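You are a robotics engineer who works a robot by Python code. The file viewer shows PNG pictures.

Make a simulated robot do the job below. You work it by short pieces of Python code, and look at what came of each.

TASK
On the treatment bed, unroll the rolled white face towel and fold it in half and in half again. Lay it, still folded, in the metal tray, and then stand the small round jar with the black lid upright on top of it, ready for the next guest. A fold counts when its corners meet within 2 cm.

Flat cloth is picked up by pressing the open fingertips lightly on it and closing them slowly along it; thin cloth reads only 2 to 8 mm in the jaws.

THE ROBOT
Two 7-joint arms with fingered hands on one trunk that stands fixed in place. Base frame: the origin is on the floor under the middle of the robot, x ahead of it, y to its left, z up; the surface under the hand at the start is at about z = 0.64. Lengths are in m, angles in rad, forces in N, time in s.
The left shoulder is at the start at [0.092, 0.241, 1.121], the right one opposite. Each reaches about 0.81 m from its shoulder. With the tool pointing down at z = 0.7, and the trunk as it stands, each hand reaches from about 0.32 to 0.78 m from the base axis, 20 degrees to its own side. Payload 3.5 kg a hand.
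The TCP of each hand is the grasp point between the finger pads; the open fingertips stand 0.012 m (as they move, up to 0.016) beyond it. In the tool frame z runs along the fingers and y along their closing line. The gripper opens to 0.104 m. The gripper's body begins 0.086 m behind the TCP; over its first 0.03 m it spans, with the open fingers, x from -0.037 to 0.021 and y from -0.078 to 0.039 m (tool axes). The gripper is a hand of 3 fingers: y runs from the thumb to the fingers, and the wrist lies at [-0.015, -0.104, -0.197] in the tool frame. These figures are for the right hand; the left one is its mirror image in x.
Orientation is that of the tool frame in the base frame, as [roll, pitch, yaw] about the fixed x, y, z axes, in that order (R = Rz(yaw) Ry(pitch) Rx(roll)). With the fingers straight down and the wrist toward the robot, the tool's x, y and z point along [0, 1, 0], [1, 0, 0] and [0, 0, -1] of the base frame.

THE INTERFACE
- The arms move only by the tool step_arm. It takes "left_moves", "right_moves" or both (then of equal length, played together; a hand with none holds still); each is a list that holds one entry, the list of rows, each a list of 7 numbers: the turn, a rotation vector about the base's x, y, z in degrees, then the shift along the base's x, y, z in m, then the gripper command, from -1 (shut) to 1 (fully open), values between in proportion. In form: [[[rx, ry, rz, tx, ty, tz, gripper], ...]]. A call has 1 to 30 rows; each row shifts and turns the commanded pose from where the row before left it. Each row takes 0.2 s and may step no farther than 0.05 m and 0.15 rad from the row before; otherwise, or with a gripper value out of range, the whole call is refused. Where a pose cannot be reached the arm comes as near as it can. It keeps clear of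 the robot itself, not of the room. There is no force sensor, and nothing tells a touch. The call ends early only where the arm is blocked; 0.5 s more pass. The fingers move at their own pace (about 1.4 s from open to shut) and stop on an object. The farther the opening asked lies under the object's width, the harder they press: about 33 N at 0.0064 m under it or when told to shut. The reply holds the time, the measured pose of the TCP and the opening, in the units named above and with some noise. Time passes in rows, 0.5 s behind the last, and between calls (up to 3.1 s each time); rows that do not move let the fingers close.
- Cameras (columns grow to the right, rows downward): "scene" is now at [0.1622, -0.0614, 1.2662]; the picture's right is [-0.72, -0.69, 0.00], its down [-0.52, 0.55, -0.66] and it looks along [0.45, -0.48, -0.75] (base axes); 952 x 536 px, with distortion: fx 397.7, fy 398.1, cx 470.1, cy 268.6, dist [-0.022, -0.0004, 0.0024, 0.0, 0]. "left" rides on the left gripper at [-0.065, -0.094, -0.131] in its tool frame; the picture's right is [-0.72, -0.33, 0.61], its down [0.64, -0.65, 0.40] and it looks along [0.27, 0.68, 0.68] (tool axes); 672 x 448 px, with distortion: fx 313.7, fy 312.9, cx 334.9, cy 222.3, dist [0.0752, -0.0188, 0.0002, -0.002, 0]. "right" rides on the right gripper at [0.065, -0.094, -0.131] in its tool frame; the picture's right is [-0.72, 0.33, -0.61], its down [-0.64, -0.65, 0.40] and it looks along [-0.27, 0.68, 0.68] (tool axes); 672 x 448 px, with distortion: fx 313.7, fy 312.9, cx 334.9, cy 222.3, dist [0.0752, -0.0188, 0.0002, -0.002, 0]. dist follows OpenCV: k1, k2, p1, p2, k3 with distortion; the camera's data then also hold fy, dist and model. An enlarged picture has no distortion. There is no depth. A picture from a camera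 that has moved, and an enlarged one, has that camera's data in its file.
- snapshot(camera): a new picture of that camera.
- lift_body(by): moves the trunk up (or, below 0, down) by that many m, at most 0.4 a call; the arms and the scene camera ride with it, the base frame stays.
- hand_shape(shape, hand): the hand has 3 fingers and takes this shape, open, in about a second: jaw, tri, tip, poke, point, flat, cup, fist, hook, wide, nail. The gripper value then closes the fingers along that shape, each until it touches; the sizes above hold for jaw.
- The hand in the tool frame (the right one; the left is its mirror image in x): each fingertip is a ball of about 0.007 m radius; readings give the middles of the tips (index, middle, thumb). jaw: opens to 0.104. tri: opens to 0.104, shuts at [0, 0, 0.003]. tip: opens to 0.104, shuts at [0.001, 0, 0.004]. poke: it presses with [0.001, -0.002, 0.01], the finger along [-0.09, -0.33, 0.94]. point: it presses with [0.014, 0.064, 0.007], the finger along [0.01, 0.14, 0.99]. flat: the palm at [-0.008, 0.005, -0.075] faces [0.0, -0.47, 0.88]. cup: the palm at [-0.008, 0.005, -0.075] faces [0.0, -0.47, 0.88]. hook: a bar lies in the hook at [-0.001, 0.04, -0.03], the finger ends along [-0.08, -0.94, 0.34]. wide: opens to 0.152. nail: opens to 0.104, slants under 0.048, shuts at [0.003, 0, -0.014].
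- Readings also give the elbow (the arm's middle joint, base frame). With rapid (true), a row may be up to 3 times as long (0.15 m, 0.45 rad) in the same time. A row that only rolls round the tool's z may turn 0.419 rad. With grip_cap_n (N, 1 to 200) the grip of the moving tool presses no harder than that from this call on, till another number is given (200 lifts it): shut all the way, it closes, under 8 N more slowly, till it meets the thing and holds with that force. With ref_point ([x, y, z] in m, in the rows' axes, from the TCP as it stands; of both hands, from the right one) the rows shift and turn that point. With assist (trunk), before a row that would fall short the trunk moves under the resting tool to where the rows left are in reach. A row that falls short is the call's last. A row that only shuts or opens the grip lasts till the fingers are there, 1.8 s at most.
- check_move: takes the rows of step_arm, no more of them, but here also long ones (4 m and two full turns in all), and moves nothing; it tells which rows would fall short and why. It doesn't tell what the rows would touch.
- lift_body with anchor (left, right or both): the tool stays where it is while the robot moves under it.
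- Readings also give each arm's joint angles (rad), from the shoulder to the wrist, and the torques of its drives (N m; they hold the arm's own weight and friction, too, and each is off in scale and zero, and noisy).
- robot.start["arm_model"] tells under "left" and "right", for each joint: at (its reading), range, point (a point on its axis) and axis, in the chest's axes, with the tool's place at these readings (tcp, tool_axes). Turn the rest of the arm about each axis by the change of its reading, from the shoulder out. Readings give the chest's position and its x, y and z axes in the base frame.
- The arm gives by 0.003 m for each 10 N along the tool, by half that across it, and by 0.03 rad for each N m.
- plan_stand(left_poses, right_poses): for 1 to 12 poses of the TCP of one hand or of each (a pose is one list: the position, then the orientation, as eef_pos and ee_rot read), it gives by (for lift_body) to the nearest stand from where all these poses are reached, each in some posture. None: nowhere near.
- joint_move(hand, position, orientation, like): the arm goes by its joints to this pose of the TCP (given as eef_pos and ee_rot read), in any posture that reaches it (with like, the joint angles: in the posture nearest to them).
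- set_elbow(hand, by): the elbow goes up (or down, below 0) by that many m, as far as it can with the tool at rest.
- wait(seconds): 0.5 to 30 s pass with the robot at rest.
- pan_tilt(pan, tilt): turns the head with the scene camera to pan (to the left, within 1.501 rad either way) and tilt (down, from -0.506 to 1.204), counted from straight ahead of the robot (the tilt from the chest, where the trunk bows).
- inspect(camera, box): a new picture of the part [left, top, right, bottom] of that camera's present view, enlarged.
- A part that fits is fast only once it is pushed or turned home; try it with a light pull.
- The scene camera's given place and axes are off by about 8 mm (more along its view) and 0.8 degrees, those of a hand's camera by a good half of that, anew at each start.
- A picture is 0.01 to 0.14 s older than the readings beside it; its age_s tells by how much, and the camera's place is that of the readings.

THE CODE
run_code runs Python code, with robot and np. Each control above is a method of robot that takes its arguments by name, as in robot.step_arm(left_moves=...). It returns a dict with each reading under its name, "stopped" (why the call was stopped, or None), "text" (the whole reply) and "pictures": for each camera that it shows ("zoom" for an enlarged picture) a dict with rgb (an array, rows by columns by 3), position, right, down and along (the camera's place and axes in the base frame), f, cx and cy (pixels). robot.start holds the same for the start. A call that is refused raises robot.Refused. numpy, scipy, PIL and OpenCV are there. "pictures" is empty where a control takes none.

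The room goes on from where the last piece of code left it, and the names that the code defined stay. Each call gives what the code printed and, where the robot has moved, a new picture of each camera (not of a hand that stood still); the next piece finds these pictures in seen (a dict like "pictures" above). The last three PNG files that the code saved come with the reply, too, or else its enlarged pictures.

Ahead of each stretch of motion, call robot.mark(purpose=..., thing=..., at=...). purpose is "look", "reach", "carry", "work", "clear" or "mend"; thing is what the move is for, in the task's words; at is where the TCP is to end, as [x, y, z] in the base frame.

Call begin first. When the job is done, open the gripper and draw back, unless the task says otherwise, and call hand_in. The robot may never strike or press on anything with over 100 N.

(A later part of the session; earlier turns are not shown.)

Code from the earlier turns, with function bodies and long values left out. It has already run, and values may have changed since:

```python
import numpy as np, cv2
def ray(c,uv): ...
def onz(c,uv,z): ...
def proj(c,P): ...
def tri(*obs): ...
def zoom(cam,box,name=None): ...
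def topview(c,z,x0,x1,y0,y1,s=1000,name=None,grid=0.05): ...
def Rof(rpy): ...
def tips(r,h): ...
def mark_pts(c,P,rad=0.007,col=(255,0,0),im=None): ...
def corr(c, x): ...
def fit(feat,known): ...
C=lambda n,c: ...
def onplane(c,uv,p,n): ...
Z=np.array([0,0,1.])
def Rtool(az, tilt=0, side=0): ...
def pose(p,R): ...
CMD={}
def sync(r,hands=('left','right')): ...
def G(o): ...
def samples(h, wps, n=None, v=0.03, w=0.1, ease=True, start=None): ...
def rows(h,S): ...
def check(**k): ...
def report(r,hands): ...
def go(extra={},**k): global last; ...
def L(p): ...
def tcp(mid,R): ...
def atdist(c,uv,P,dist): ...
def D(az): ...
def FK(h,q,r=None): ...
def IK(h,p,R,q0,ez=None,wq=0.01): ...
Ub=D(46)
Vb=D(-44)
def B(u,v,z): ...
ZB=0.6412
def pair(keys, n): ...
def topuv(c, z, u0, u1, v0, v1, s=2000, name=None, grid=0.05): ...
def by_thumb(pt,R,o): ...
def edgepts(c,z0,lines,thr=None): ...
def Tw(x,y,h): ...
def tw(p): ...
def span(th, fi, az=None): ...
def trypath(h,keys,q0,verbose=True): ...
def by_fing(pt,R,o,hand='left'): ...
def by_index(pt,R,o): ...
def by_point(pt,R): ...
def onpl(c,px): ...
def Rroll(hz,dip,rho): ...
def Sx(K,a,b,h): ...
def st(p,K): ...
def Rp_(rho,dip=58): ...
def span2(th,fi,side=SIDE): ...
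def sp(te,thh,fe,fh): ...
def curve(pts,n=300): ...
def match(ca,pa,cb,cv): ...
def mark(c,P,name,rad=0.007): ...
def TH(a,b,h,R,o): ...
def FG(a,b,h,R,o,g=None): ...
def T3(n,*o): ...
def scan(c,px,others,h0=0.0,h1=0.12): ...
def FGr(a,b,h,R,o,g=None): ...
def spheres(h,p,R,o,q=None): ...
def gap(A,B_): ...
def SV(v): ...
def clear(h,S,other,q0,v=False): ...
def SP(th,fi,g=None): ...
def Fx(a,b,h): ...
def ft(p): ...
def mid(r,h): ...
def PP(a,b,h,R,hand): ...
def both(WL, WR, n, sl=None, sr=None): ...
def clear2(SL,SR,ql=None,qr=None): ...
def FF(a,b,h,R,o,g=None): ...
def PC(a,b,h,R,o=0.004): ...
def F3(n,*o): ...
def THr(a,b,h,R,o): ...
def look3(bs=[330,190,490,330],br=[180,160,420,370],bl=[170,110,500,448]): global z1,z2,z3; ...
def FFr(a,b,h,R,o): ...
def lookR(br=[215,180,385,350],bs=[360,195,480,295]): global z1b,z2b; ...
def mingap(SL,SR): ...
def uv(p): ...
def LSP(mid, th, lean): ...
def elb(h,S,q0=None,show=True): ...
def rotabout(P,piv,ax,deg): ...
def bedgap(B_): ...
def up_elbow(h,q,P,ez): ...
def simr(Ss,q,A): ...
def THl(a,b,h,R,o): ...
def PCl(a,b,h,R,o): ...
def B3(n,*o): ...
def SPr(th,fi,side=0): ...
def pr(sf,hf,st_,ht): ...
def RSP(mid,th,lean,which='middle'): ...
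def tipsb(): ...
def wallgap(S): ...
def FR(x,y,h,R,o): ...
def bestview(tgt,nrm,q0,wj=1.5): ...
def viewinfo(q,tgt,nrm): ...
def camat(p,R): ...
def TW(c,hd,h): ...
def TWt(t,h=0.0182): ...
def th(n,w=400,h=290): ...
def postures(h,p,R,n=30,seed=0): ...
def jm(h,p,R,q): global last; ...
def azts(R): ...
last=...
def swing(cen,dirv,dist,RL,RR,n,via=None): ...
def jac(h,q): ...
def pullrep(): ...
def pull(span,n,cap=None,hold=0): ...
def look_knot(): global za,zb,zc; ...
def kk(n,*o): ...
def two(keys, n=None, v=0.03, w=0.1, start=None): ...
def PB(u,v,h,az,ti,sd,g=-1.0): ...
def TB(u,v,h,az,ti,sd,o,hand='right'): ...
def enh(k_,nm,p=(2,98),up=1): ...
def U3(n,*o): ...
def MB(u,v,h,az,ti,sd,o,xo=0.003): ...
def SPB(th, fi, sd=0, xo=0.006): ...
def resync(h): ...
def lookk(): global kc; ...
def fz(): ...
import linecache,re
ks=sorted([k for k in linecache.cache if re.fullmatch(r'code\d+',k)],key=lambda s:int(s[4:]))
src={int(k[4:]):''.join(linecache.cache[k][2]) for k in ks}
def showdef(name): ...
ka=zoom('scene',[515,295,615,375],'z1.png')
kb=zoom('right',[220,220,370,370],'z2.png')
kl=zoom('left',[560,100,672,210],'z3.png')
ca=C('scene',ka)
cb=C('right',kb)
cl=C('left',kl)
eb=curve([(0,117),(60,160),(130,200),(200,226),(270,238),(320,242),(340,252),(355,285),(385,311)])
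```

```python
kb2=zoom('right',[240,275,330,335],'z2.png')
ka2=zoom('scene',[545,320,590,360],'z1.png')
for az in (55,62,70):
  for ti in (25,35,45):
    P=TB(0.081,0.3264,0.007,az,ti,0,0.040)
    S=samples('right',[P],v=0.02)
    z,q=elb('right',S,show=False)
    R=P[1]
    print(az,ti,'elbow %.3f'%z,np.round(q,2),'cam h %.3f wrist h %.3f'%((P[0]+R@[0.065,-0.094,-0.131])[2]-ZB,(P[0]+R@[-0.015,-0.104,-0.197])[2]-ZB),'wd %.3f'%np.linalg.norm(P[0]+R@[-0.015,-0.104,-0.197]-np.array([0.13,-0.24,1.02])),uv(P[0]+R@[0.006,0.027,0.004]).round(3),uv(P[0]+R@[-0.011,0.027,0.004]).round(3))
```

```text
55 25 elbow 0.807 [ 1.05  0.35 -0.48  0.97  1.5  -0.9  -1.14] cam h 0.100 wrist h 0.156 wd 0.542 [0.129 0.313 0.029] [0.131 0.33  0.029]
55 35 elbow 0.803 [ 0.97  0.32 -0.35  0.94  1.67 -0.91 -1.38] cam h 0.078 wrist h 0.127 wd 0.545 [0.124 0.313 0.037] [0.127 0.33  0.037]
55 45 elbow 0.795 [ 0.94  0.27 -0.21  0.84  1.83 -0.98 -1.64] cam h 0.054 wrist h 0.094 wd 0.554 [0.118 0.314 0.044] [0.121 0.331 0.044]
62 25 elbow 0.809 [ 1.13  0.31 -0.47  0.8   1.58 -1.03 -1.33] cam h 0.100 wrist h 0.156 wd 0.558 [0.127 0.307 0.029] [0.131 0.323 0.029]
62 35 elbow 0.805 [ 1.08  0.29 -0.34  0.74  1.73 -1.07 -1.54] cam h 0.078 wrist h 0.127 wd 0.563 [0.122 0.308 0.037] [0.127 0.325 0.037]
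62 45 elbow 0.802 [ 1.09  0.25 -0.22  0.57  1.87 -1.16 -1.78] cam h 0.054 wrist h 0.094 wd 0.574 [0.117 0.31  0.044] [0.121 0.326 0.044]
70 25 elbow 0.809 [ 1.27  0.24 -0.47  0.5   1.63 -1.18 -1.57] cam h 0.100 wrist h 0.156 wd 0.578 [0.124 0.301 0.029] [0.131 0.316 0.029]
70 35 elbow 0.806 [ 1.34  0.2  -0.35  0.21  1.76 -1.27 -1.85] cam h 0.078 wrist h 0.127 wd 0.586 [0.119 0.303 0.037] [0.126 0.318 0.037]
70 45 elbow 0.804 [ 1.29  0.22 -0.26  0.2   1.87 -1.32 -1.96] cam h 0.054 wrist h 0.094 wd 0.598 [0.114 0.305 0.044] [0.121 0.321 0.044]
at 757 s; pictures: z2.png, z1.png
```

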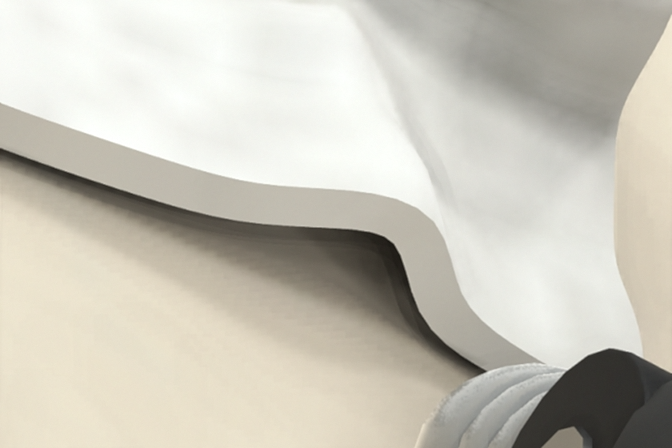

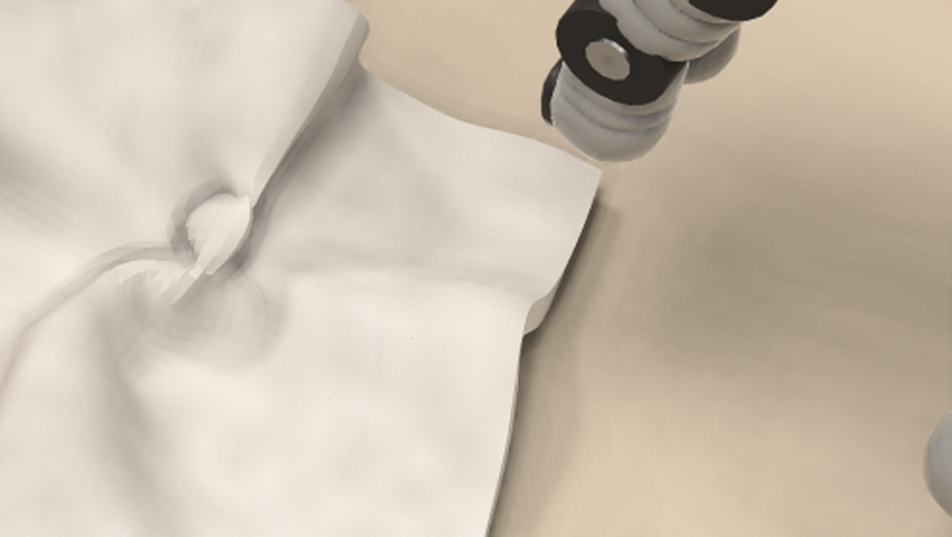

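```python
E=np.array([0.0945,0.3175]);dd=np.array([np.cos(np.radians(-24)),np.sin(np.radians(-24))])
def KP(s,h,ti,o,az=72,sd=-15): 
    p=E+s*dd;return TB(p[0],p[1],h,az,ti,sd,o)
for P in [KP(-0.018,0.007,27,0.022),KP(-0.008,0.0068,30,0.021),KP(0,0.007,39,0.019),KP(0.005,0.0075,43,0.018)]:
    S=samples('right',[P],v=0.02);z,q=elb('right',S,show=False);R=P[1];o=(P[2]+1)*0.052
    print('elbow %.3f'%z,np.round(q,2),'cam h %.3f wrist h %.3f'%((P[0]+R@[0.065,-0.094,-0.131])[2]-ZB,(P[0]+R@[-0.015,-0.104,-0.197])[2]-ZB),'wd %.3f'%np.linalg.norm(P[0]+R@[-0.015,-0.104,-0.197]-np.array([0.13,-0.24,1.02])),uv(P[0]+R@[0.006,o/2+0.007,0.004]).round(3),uv(P[0]+R@[-0.011,o/2+0.007,0.004]).round(3))
resync('left')
S=samples('right',[KP(-0.034,0.016,27,0.028,az=66,sd=-10),KP(-0.018,0.0075,27,0.022)],v=0.012)
print(len(S));r=check(right=S)
print(CMD['right'][0],last['right_eef_pos'])
```

```text
elbow 0.805 [ 0.98  0.37 -0.44  1.02  1.59 -0.95 -1.51] cam h 0.073 wrist h 0.144 wd 0.536 [0.105 0.305 0.021] [0.111 0.321 0.025]
elbow 0.804 [ 0.98  0.34 -0.4   0.98  1.63 -0.95 -1.57] cam h 0.066 wrist h 0.134 wd 0.541 [0.113 0.302 0.022] [0.118 0.318 0.026]
elbow 0.798 [ 0.97  0.28 -0.29  0.85  1.77 -1.01 -1.77] cam h 0.046 wrist h 0.105 wd 0.553 [0.117 0.301 0.026] [0.121 0.317 0.029]
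elbow 0.795 [ 0.98  0.25 -0.24  0.77  1.83 -1.05 -1.86] cam h 0.037 wrist h 0.092 wd 0.560 [0.119 0.299 0.027] [0.124 0.316 0.031]
6
every row is in reach
right fingertips at the last pose, as now bent (base frame): [[0.701, -0.122, 0.665], [0.716, -0.13, 0.668], [0.689, -0.177, 0.638]]
[ 0.676  -0.1762  0.6988] [0.6766, -0.1755, 0.6958]
at 757 s; pictures: scene
```

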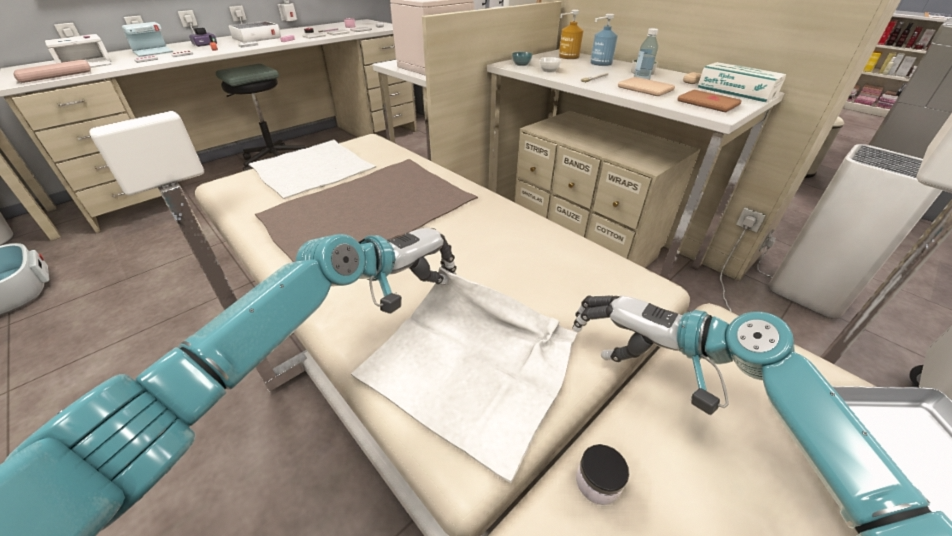

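```python
resync('right')
def KP(s,h,ti,o=0.020,az=71,sd=-11): 
    p=E+s*dd;return TB(p[0],p[1],h,az,ti,sd,o)
def constg(S,g): return [(p,R,g) for p,R,_ in S]
S=constg(samples('right',[KP(-0.032,0.018,28,az=66,sd=-8),KP(-0.016,0.008,28)],v=0.010),G(0.020))
robot.mark(purpose='mend',thing='white face towel',at=[float(x) for x in S[-1][0]])
go(right=S)
def tb(h='right'): print([uv(t).round(4) for t in tips(last,h)])
tb()
ka=zoom('scene',[515,295,615,375],'z1.png')
kb=zoom('right',[230,200,380,350],'z2.png')
```

```text
right pos [ 0.697  -0.1526  0.6591] err mm [-0.5 -1.1 -0.7] rot err [0.2 0.2 0.2] open 0.0196 
   q [1.026, 0.351, -0.422, 0.923, 1.628, -1.012, -1.527] tau [12.69, 2.11, 2.09, 3.73, 0.24, 0.0, 0.09] elbow [0.3399, -0.3335, 0.8212]
t 759.2 stopped None chest [0.1124, 0.0001, 1.0267] []
[array([0.1038, 0.3069, 0.0222]), array([0.1095, 0.3218, 0.0247]), array([0.0794, 0.3239, 0.0073])]
at 759 s; pictures: scene, right, z1.png, z2.png
```

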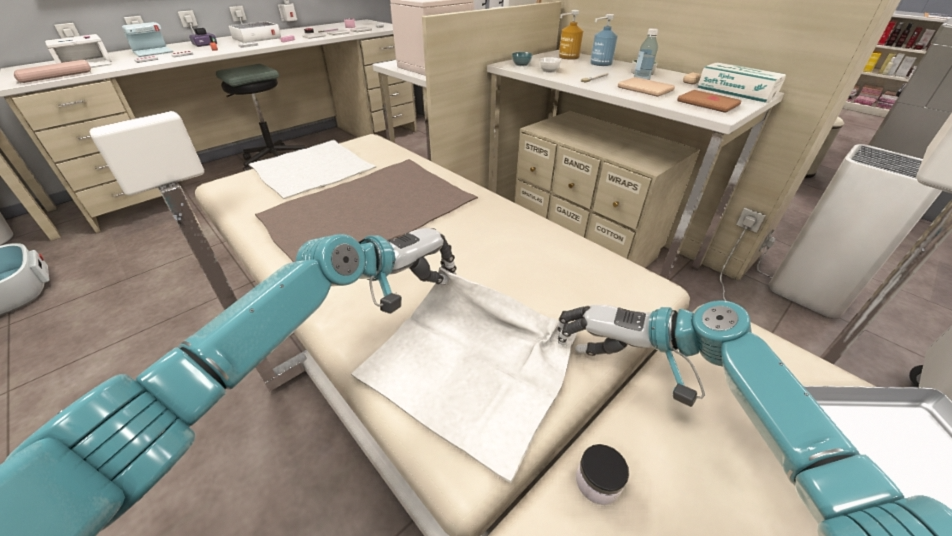

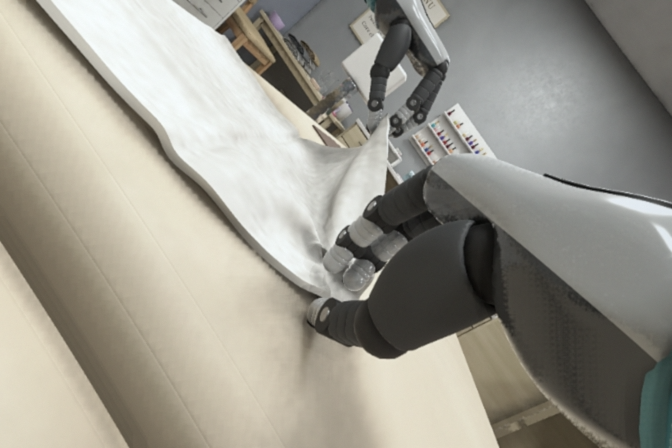

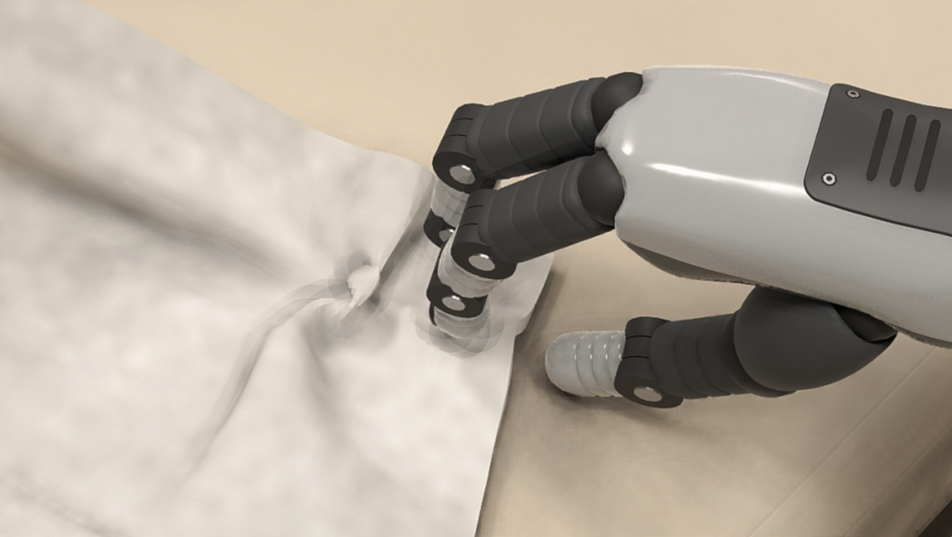

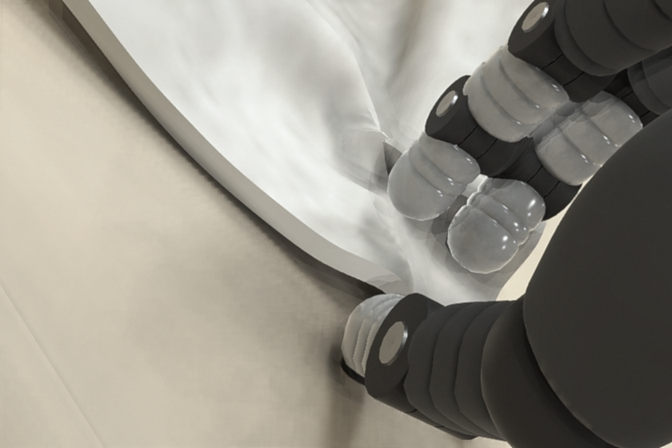

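```python
ca=C('scene',ka);cb=C('right',kb)
P=U3('hinge',(ca,(647,393)),(cb,(394,343)))
R=Rof(last['right_ee_rot']);print(R.T@(P-np.array(last['right_eef_pos'])),last['right_fingertips'])
U3('thumb tip',(ca,(577,362)),(cb,(378,330)))
U3('index tip',(ca,(462,322)),(cb,(422,187)))
for s in (-0.016,-0.008,0,0.005):
    p=E+s*dd;print(s,proj(ca,B(p[0],p[1],ZB+0.007)).round(0),proj(cb,B(p[0],p[1],ZB+0.007)).round(0))
print(proj(ca,tips(last,'right')).round(0),proj(cb,tips(last,'right')).round(0))
U3('knot',(ca,(365,280)),(cb,(400,160)))
```

```text
hinge [0.0577 0.3215 0.0194] [0.0006, 0.0006]
[ 0.0078 -0.0271 -0.0179] [[0.0054, 0.0165, 0.003], [-0.0108, 0.0167, 0.0033], [0.0003, -0.0163, 0.0033]]
thumb tip [0.0782 0.3232 0.0101] [0.0006, 0.0006]
index tip [0.1025 0.3064 0.0221] [0.002, 0.002]
-0.016 [[570. 367.]] [[372. 339.]]
-0.008 [[539. 357.]] [[373. 310.]]
0 [[508. 348.]] [[373. 282.]]
0.005 [[489. 342.]] [[373. 266.]]
[[462. 311.]
 [480. 261.]
 [571. 367.]] [[415. 185.]
 [472. 233.]
 [373. 339.]]
knot [0.1305 0.3025 0.0145] [0.0006, 0.0006]
at 759 s; pictures: none, as the robot has not moved
```

```python
E=np.array([0.0955,0.3190])
S=constg(samples('right',[KP(-0.008,0.0070,28),KP(-0.002,0.0072,36),KP(0.004,0.0078,42)],v=0.003,w=0.04),G(0.020))
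print(len(S))
robot.mark(purpose='mend',thing='white face towel',at=[float(x) for x in S[-1][0]])
go(right=S);tb()
ka=zoom('scene',[515,295,615,375],'z1.png')
kb=zoom('right',[250,220,380,350],'z2.png')
kl=zoom('left',[560,80,672,190],'z3.png')
```

```text
12
right pos [ 0.7057 -0.1374  0.6633] err mm [ 0.6 -1.5  0.7] rot err [-0.1 -0.2  0. ] open 0.0216 
   q [1.049, 0.246, -0.257, 0.663, 1.827, -1.103, -1.854] tau [11.92, 0.27, 1.4, 2.92, 0.18, -0.13, 0.01] elbow [0.3491, -0.3063, 0.8191]
t 761.7 stopped None chest [0.1124, 0.0, 1.0266] []
[array([0.1194, 0.3032, 0.0302]), array([0.1246, 0.3184, 0.0324]), array([0.0977, 0.319 , 0.0076])]
at 762 s; pictures: scene, right, z1.png, z2.png, z3.png
```

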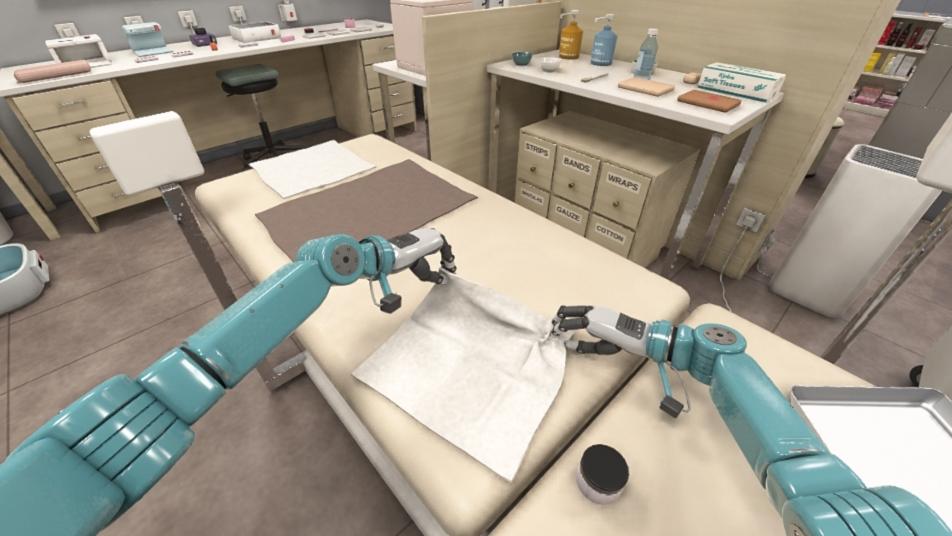

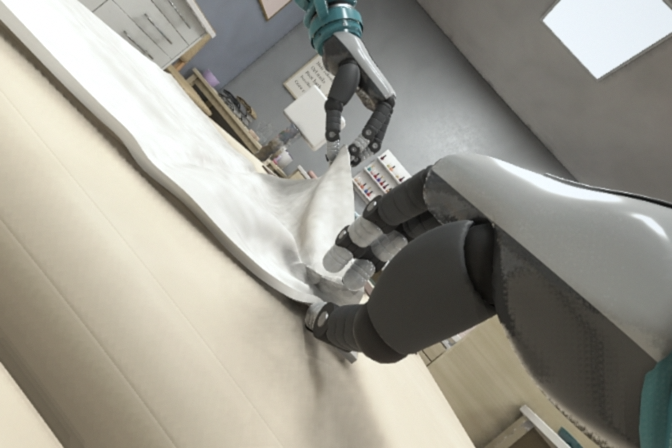

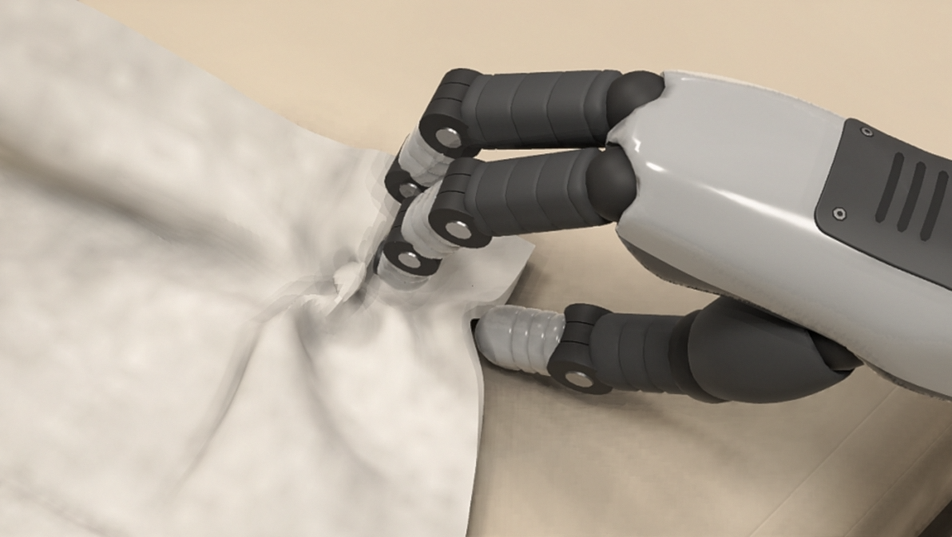

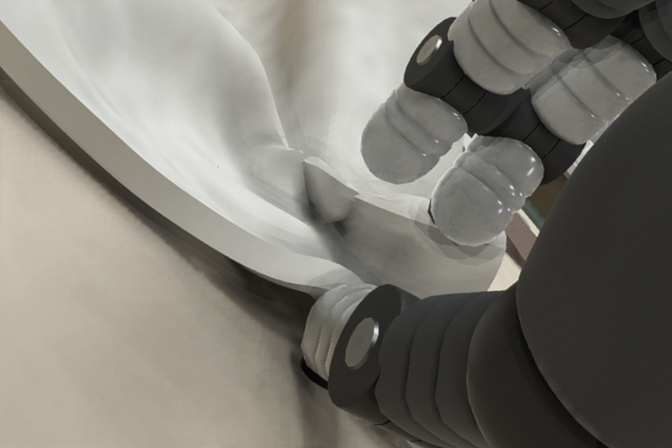

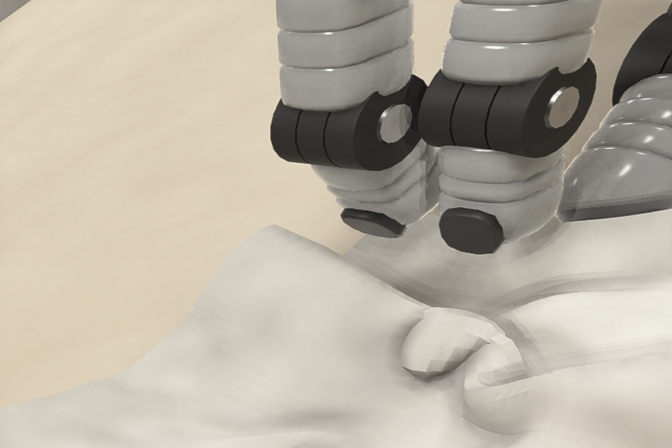

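```python
ca=C('scene',ka);cb=C('right',kb)
U3('edge',(ca,(468,335)),(cb,(325,280)))
U3('knot',(ca,(348,280)),(cb,(325,190)))
S=constg(samples('right',[KP(0.008,0.015,42),KP(0.013,0.022,42),KP(0.019,0.027,42)],v=0.003,w=0.04),G(0.020))
print(len(S))
robot.mark(purpose='mend',thing='white face towel',at=[float(x) for x in S[-1][0]])
go(right=S);tb()
ka=zoom('scene',[515,295,615,375],'z1.png')
kb=zoom('right',[250,220,380,350],'z2.png')
kl=zoom('left',[560,70,672,180],'z3.png')
```

```text
edge [0.1028 0.3103 0.0099] [0.0007, 0.0007]
knot [0.1343 0.3005 0.0133] [0.0003, 0.0003]
11
right pos [ 0.7083 -0.1225  0.6822] err mm [-1.9 -0.7  0.4] rot err [ 0.  -0.1 -0. ] open 0.0201 
   q [1.037, 0.243, -0.276, 0.763, 1.796, -1.063, -1.759] tau [13.71, 1.62, 2.47, 4.62, 0.86, -0.03, 0.04] elbow [0.3449, -0.3041, 0.8181]
t 764.3 stopped None chest [0.1127, 0.0, 1.0265] []
[array([0.1319, 0.2948, 0.0491]), array([0.1371, 0.31  , 0.0513]), array([0.1102, 0.3105, 0.0265])]
at 764 s; pictures: scene, right, z1.png, z2.png, z3.png
```

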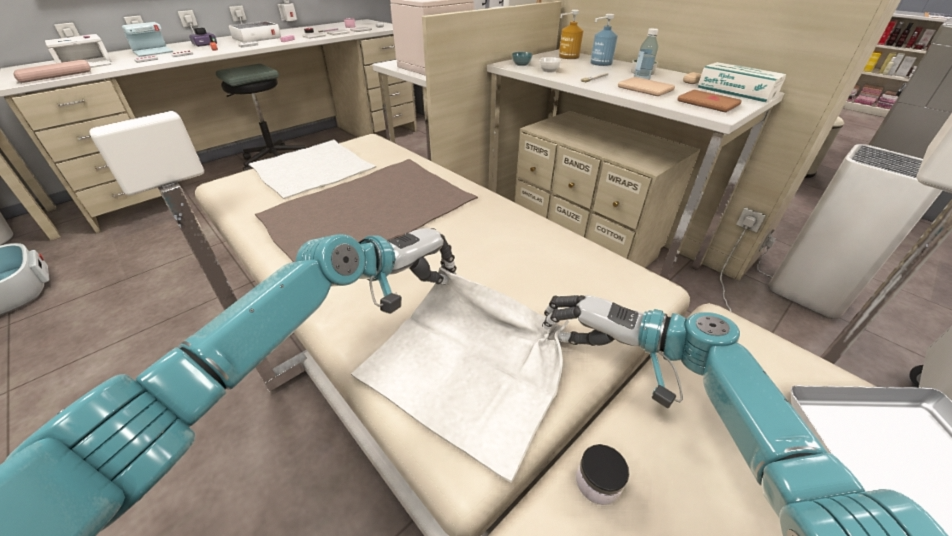

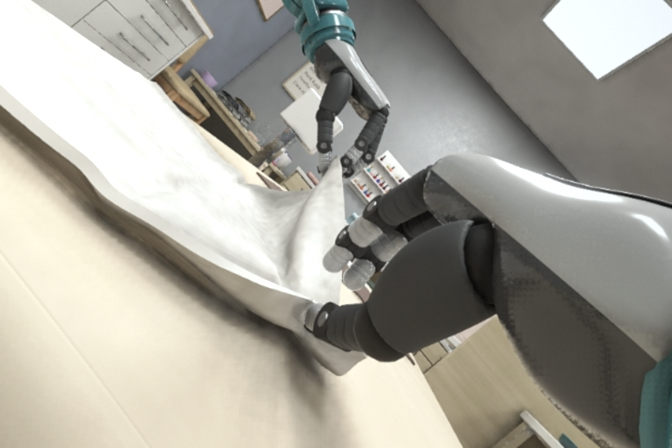

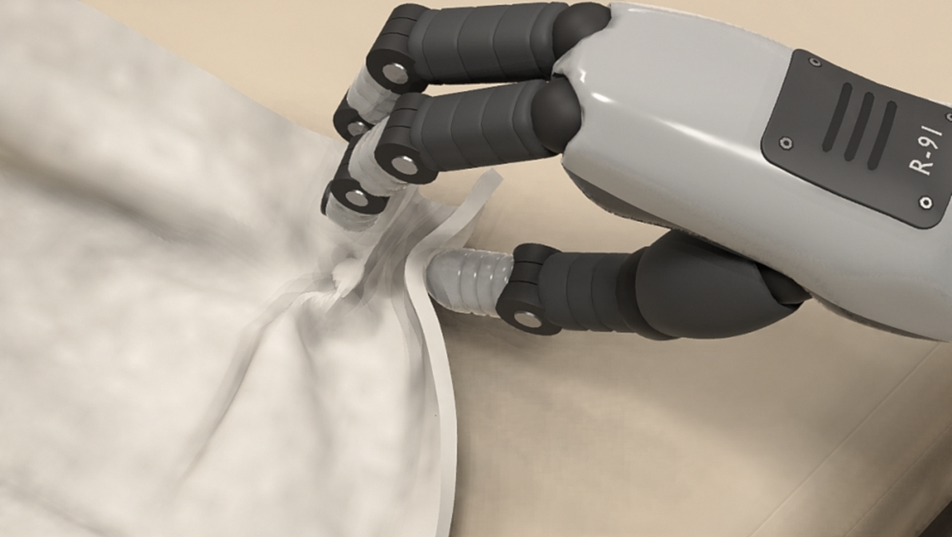

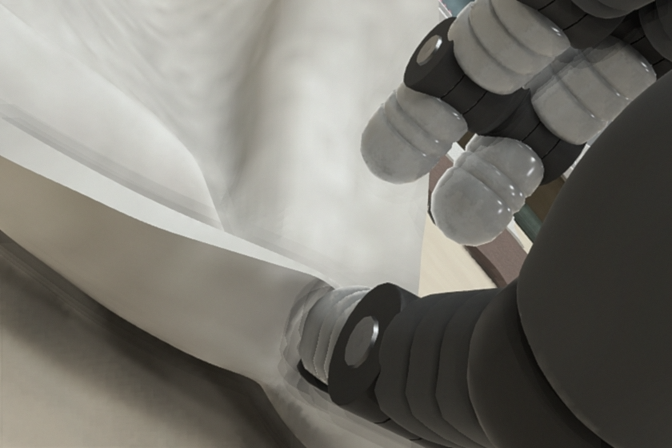

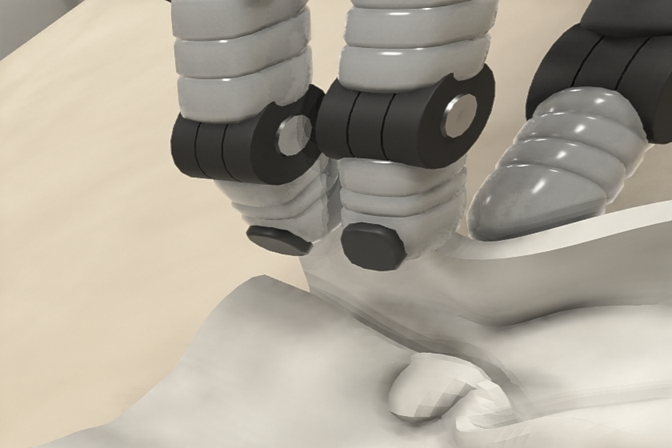

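```python
ca=C('scene',ka);cb=C('right',kb);cl=C('left',kl)
kb2=zoom('right',[270,290,390,390],'z2.png')
el=curve([(455,238),(480,250),(520,245),(580,228),(630,215),(672,210)])
eb=curve([(0,140),(100,190),(200,232),(270,258),(325,282)])
for px in [(414,262),(416,290),(430,320),(442,360),(448,420)]:
    P,e=scan(ca,px,[(cb,eb),(cl,el)],0,0.06);print(px,uv(P).round(4),e)
U3('knot',(ca,(345,277)),(cl,(435,375)))
U3('fin',(ca,(417,180)),(cl,(265,276)))
for h in (0.02,0.025,0.03,0.035,0.04): 
    P=onz(ca,(495,172),ZB+h);print(h,uv(P).round(4),proj(C('right',kb2),P).round(0),proj(cl,P).round(0))
```

```text
(414, 262) [0.1203 0.3077 0.0265] 0.0048
(416, 290) [0.1149 0.3016 0.025 ] 0.0024
(430, 320) [0.1066 0.2966 0.0245] 0.0029
(442, 360) [0.0992 0.2929 0.0185] 0.0099
(448, 420) [0.0908 0.2865 0.008 ] 0.0295
knot [0.1362 0.3022 0.011 ] [0.0006, 0.0006]
fin [0.1388 0.334  0.0243] [0.0006, 0.0006]
0.02 [0.1278 0.3548 0.02  ] [[481. 389.]] [[271. 235.]]
0.025 [0.1255 0.3503 0.025 ] [[490. 343.]] [[287. 212.]]
0.03 [0.1232 0.3458 0.03  ] [[499. 296.]] [[303. 187.]]
0.035 [0.1209 0.3413 0.035 ] [[509. 248.]] [[321. 161.]]
0.04 [0.1186 0.3368 0.04  ] [[519. 199.]] [[339. 133.]]
at 764 s; pictures: z2.png
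```

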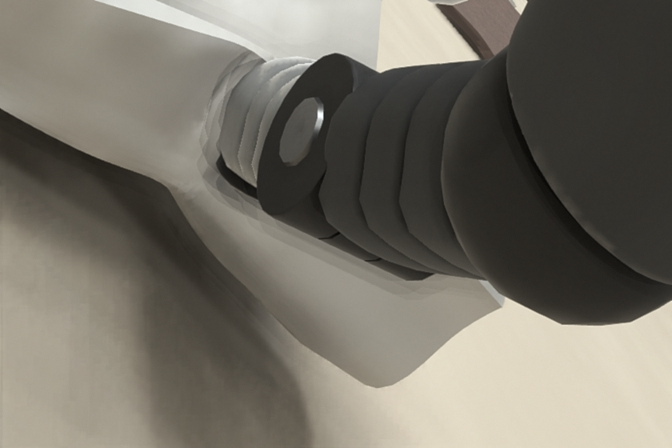

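```python
wp=[TB(0.1105,0.3135,0.019,70,39,-11,0.015),TB(0.1125,0.3165,0.0105,69,36,-11,0.015)]
S=constg(samples('right',wp,v=0.003,w=0.04),G(0.015))
print(len(S))
robot.mark(purpose='mend',thing='white face towel',at=[float(x) for x in S[-1][0]])
go(right=S);tb()
ka=zoom('scene',[515,295,615,375],'z1.png')
kb=zoom('right',[250,220,380,350],'z2.png')
kl=zoom('left',[560,70,672,180],'z3.png')
```

```text
9
right pos [ 0.7117 -0.1263  0.6618] err mm [-2.2  0.1 -0.8] rot err [0.1 0.1 0.1] open 0.0135 
   q [1.04, 0.251, -0.326, 0.778, 1.71, -0.993, -1.689] tau [13.16, 1.68, 2.22, 4.42, 0.57, 0.01, 0.07] elbow [0.3472, -0.3078, 0.8181]
t 766.5 stopped None chest [0.1126, 0.0, 1.0266] []
[array([0.1315, 0.3001, 0.0246]), array([0.1367, 0.3163, 0.0287]), array([0.1106, 0.3144, 0.0089])]
at 766 s; pictures: scene, right, z1.png, z2.png, z3.png
```

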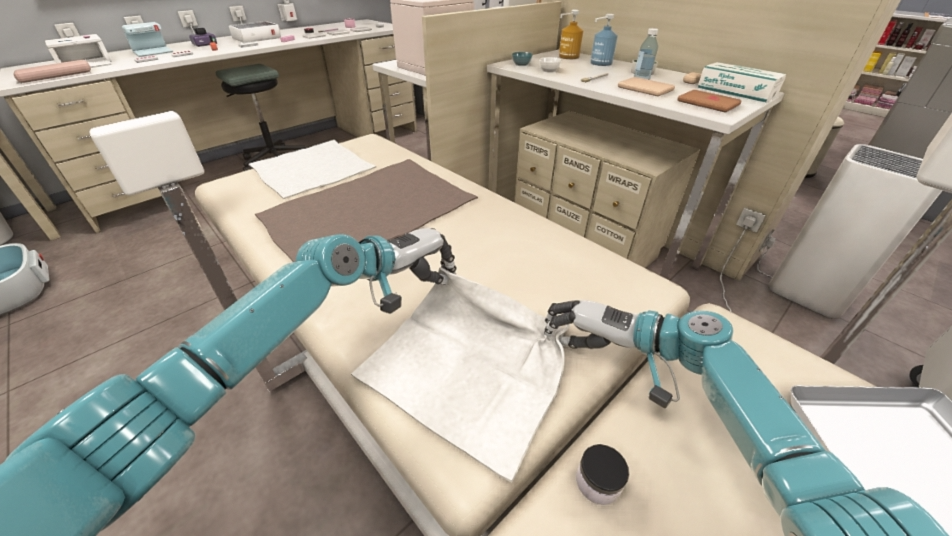

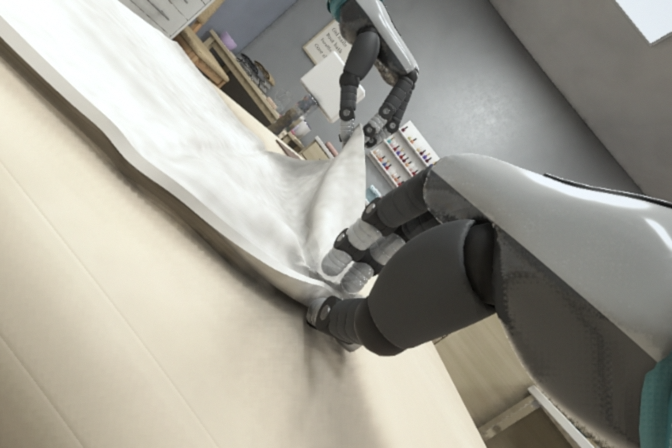

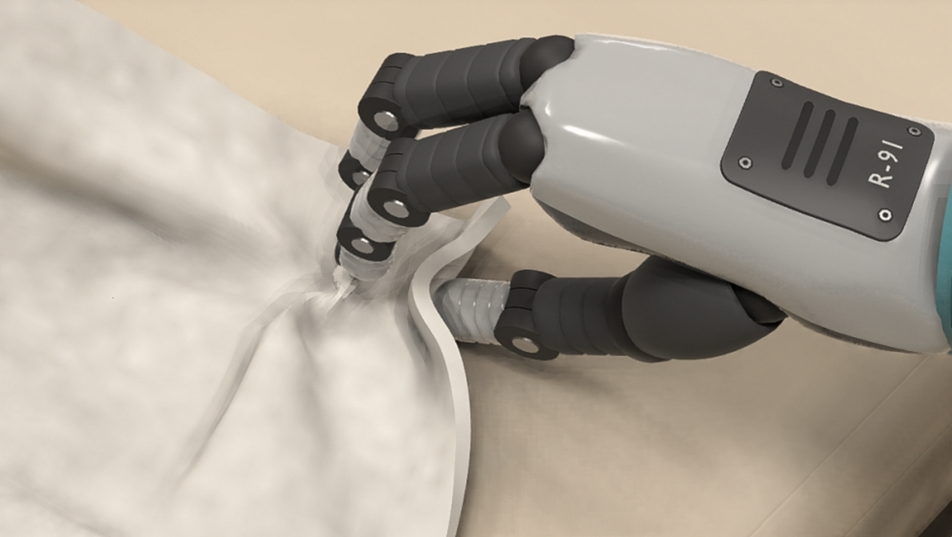

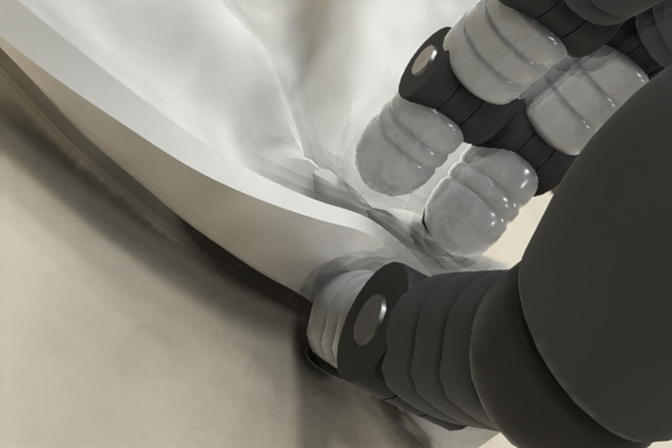

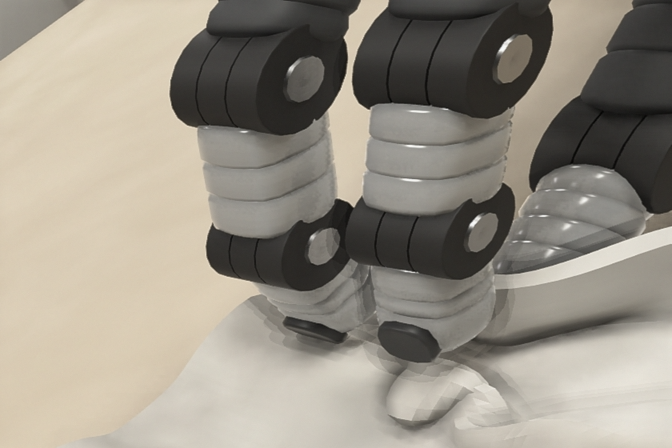

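```python
ca=C('scene',ka);cb=C('right',kb);cl=C('left',kl)
el=curve([(497,282),(540,277),(590,263),(640,242),(672,233)])
eb=curve([(0,40),(100,105),(200,160),(270,195),(330,213),(370,230),(400,252),(430,268)])
def intool(P,h='right'): return Rof(last[h+'_ee_rot']).T@(P-np.array(last[h+'_eef_pos']))
for px in [(445,255),(428,270),(421,290),(430,315),(450,345),(460,390)]:
    P,e=scan(ca,px,[(cb,eb)],0,0.06);P2,e2=scan(ca,px,[(cl,el)],0,0.06);print(px,uv(P).round(4),e,intool(P).round(4),uv(P2).round(4),e2)
print(last['right_fingertips'])
```

```text
(445, 255) [0.1183 0.3192 0.022 ] 0.0005 [-0.008  -0.0033 -0.0026] [0.1187 0.32   0.021 ] 0.0119
(428, 270) [0.1195 0.3143 0.019 ] 0.0002 [-0.0032 -0.0025  0.0008] [0.1195 0.3143 0.019 ] 0.0065
(421, 290) [0.1171 0.3082 0.018 ] 0.0001 [ 0.0033 -0.003   0.0004] [0.1188 0.3114 0.014 ] 0.0004
(430, 315) [0.1106 0.3035 0.0175] 0.0 [ 0.0097 -0.0067 -0.0029] [0.1129 0.3079 0.012 ] 0.0001
(450, 345) [0.1009 0.2988 0.018 ] 0.0002 [ 0.0168 -0.0121 -0.0089] [0.1036 0.3039 0.0115] 0.0001
(460, 390) [0.0915 0.2908 0.0155] 0.0 [ 0.0274 -0.018  -0.0122] [0.0971 0.3019 0.001 ] 0.0093
[[0.0059, 0.0142, 0.0043], [-0.0115, 0.0153, 0.0033], [0.0007, -0.0152, 0.0034]]
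at 766 s; pictures: none, as the robot has not moved
```

```python
p,R,g=CMD['right']
S=[(p+R@np.array([0,0,0.001]),R,-1.0)]*3
robot.mark(purpose='mend',thing='white face towel',at=[float(x) for x in p+0.006*Ub+0.016*Z])
go(right=S,extra=dict(grip_cap_n=5));tb()
if last['right_opening']<0.008 if 'right_opening' in last else True:
    p=CMD['right'][0]
    S=samples('right',[(p+0.006*Ub-0.001*Vb+0.017*Z,R,-1.0)],n=5)
    go(right=S);tb()
ka=zoom('scene',[515,295,615,375],'z1.png')
kb=zoom('right',[250,220,380,350],'z2.png')
kl=zoom('left',[560,70,672,180],'z3.png')
print([k for k in last if k.startswith('right')])
```

```text
right pos [ 0.7131 -0.1276  0.6605] err mm [-1.2 -1.7 -1.3] rot err [0.1 0.1 0.1] open 0.0 
   q [1.04, 0.248, -0.325, 0.773, 1.71, -0.995, -1.693] tau [13.84, 1.37, 2.6, 4.4, 0.76, 0.01, 0.07] elbow [0.3472, -0.3078, 0.8181]
t 767.5 stopped None chest [0.1127, 0.0, 1.0265] []
[array([0.1241, 0.304 , 0.0172]), array([0.129, 0.322, 0.019]), array([0.1166, 0.3156, 0.0094])]
right pos [ 0.7157 -0.1212  0.6789] err mm [-2.  -0.3  0.1] rot err [0.1 0.1 0.1] open 0.0 
   q [1.045, 0.257, -0.34, 0.838, 1.686, -0.983, -1.618] tau [14.46, 0.55, 2.61, 4.62, 0.74, 0.15, 0.07] elbow [0.3471, -0.3086, 0.8185]
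t 768.9 stopped None chest [0.1127, 0.0, 1.0265] []
[array([0.1305, 0.3014, 0.0356]), array([0.1349, 0.319 , 0.0372]), array([0.123 , 0.3131, 0.0278])]
['right_eef_pos', 'right_ee_rot', 'right_opening', 'right_shape', 'right_fingertips', 'right_joint angles', 'right_joint torques', 'right_elbow', "right joints allow a turn about the tool's z of"]
at 770 s; pictures: scene, right, z1.png, z2.png, z3.png
```

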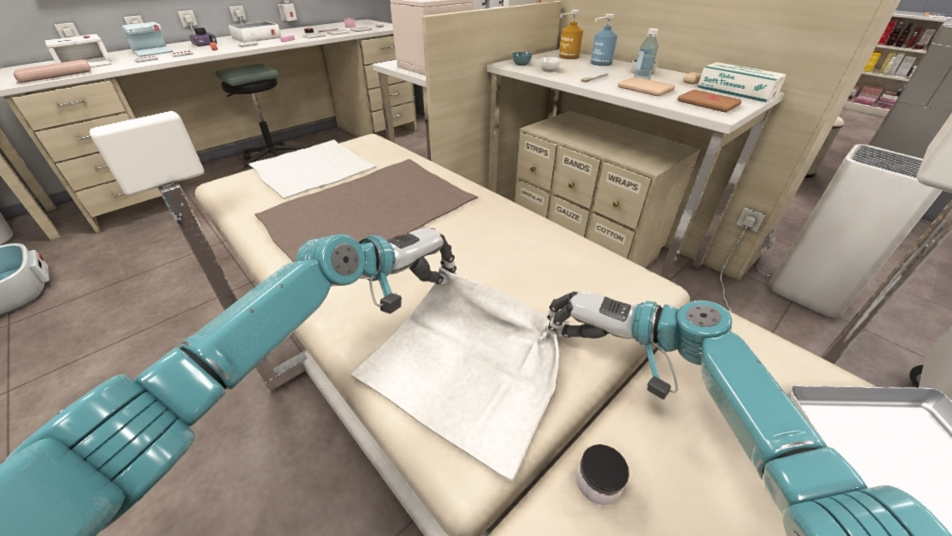

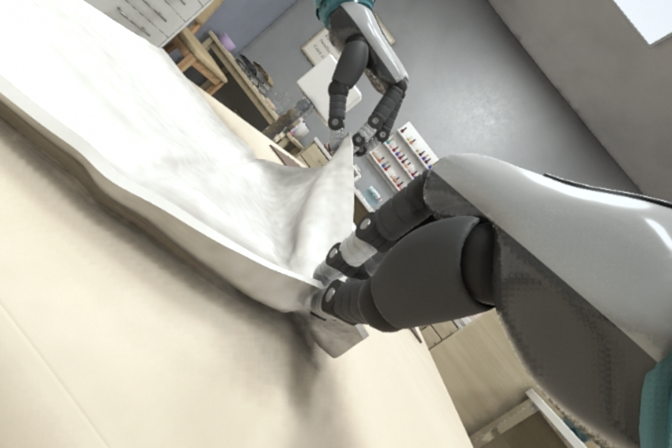

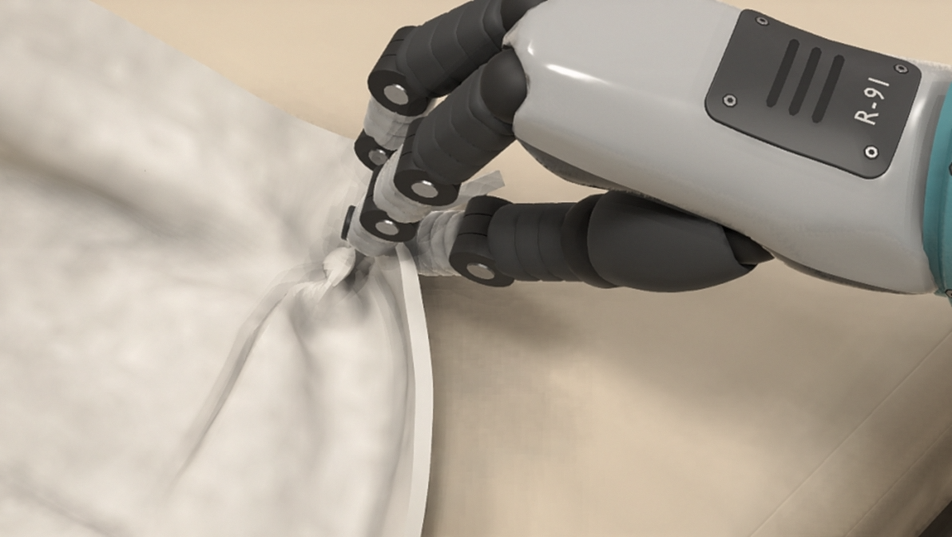

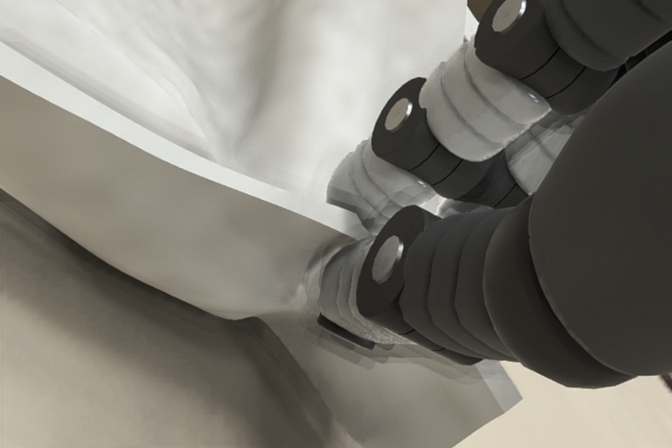

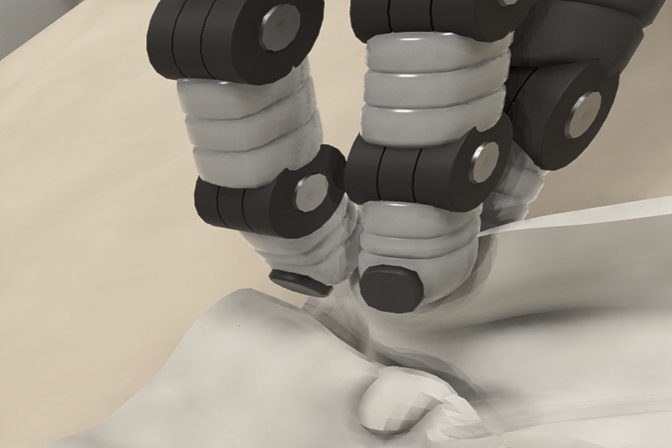

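```python
ca=C('scene',ka);cb=C('right',kb);cl=C('left',kl)
el=curve([(478,234),(540,222),(600,214),(672,209)])
eb=curve([(0,60),(100,122),(170,157),(250,186),(320,210),(360,230)])
for px in [(402,250),(410,275),(418,320),(423,370),(422,450)]:
    P,e=scan(ca,px,[(cb,eb)],0,0.06);P2,e2=scan(ca,px,[(cl,el)],0,0.06);print(px,uv(P).round(4),e,intool(P).round(4),uv(P2).round(4),e2,intool(P2).round(4))
P=U3('tip',(ca,(501,180)),(cb,(512,402)));print(intool(P).round(4))
U3('knot',(ca,(338,265)),(cl,(400,395)))
print(last['right_fingertips'],last['left_fingertips'],last['left_opening'])
```

```text
(402, 250) [0.1225 0.3043 0.032 ] 0.0003 [ 0.0072 -0.0046  0.0024] [0.1229 0.3051 0.031 ] 0.0033 [ 0.0065 -0.0051  0.0034]
(410, 275) [0.1162 0.2994 0.0315] 0.0002 [ 0.0137 -0.008  -0.0008] [0.1184 0.3034 0.0265] 0.0001 [ 0.01   -0.0106  0.0043]
(418, 320) [0.1069 0.2909 0.029 ] 0.0002 [ 0.0248 -0.0137 -0.004 ] [0.109  0.2948 0.024 ] 0.0 [ 0.0212 -0.0164  0.0011]
(423, 370) [0.0978 0.2816 0.0255] 0.0001 [ 0.0367 -0.0196 -0.0062] [0.1028 0.2911 0.013 ] 0.0088 [ 0.0281 -0.0263  0.0063]
(422, 450) [0.0844 0.2641 0.022 ] 0.0003 [ 0.0575 -0.0261 -0.0106] [0.0927 0.2801 0.    ] 0.0335 [ 0.0433 -0.038   0.011 ]
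tip [0.1177 0.3397 0.0361] [0.0004, 0.0004]
[-0.0256 -0.0169 -0.0056]
knot [0.1408 0.3053 0.0092] [0.0009, 0.0009]
[[0.0071, 0.0044, 0.0045], [-0.011, 0.0031, 0.005], [-0.0006, -0.0095, 0.0056]] [[-0.0064, 0.0073, 0.0052], [0.0112, 0.0057, 0.0041], [-0.0008, -0.0076, 0.0024]] 0.0001
at 770 s; pictures: none, as the robot has not moved
```

```python
g=G(0.012)
p,R,_=CMD['right']
wp=[TB(0.1195,0.3195,0.0135,68,34,-11,0.012)]
S=[(p,R,g)]+constg(samples('right',wp,n=5),g)
robot.mark(purpose='mend',thing='white face towel',at=[float(x) for x in S[-1][0]])
go(right=S);tb()
ka=zoom('scene',[515,295,615,375],'z1.png')
kb=zoom('right',[250,220,380,350],'z2.png')
kl=zoom('left',[560,70,672,180],'z3.png')
```

```text
right pos [ 0.7198 -0.1252  0.6619] err mm [-0.9 -0.9 -2.5] rot err [ 0.1 -0.3 -0.1] open 0.0138 
   q [1.054, 0.246, -0.344, 0.785, 1.667, -0.962, -1.648] tau [14.76, 0.54, 2.68, 4.53, 0.82, -0.02, 0.03] elbow [0.3511, -0.3073, 0.8217]
t 771.9 stopped None chest [0.1128, -0.0001, 1.0265] []
[array([0.1378, 0.3048, 0.0244]), array([0.142 , 0.3222, 0.0271]), array([0.1169, 0.3197, 0.011 ])]
at 772 s; pictures: scene, right, z1.png, z2.png, z3.png
```

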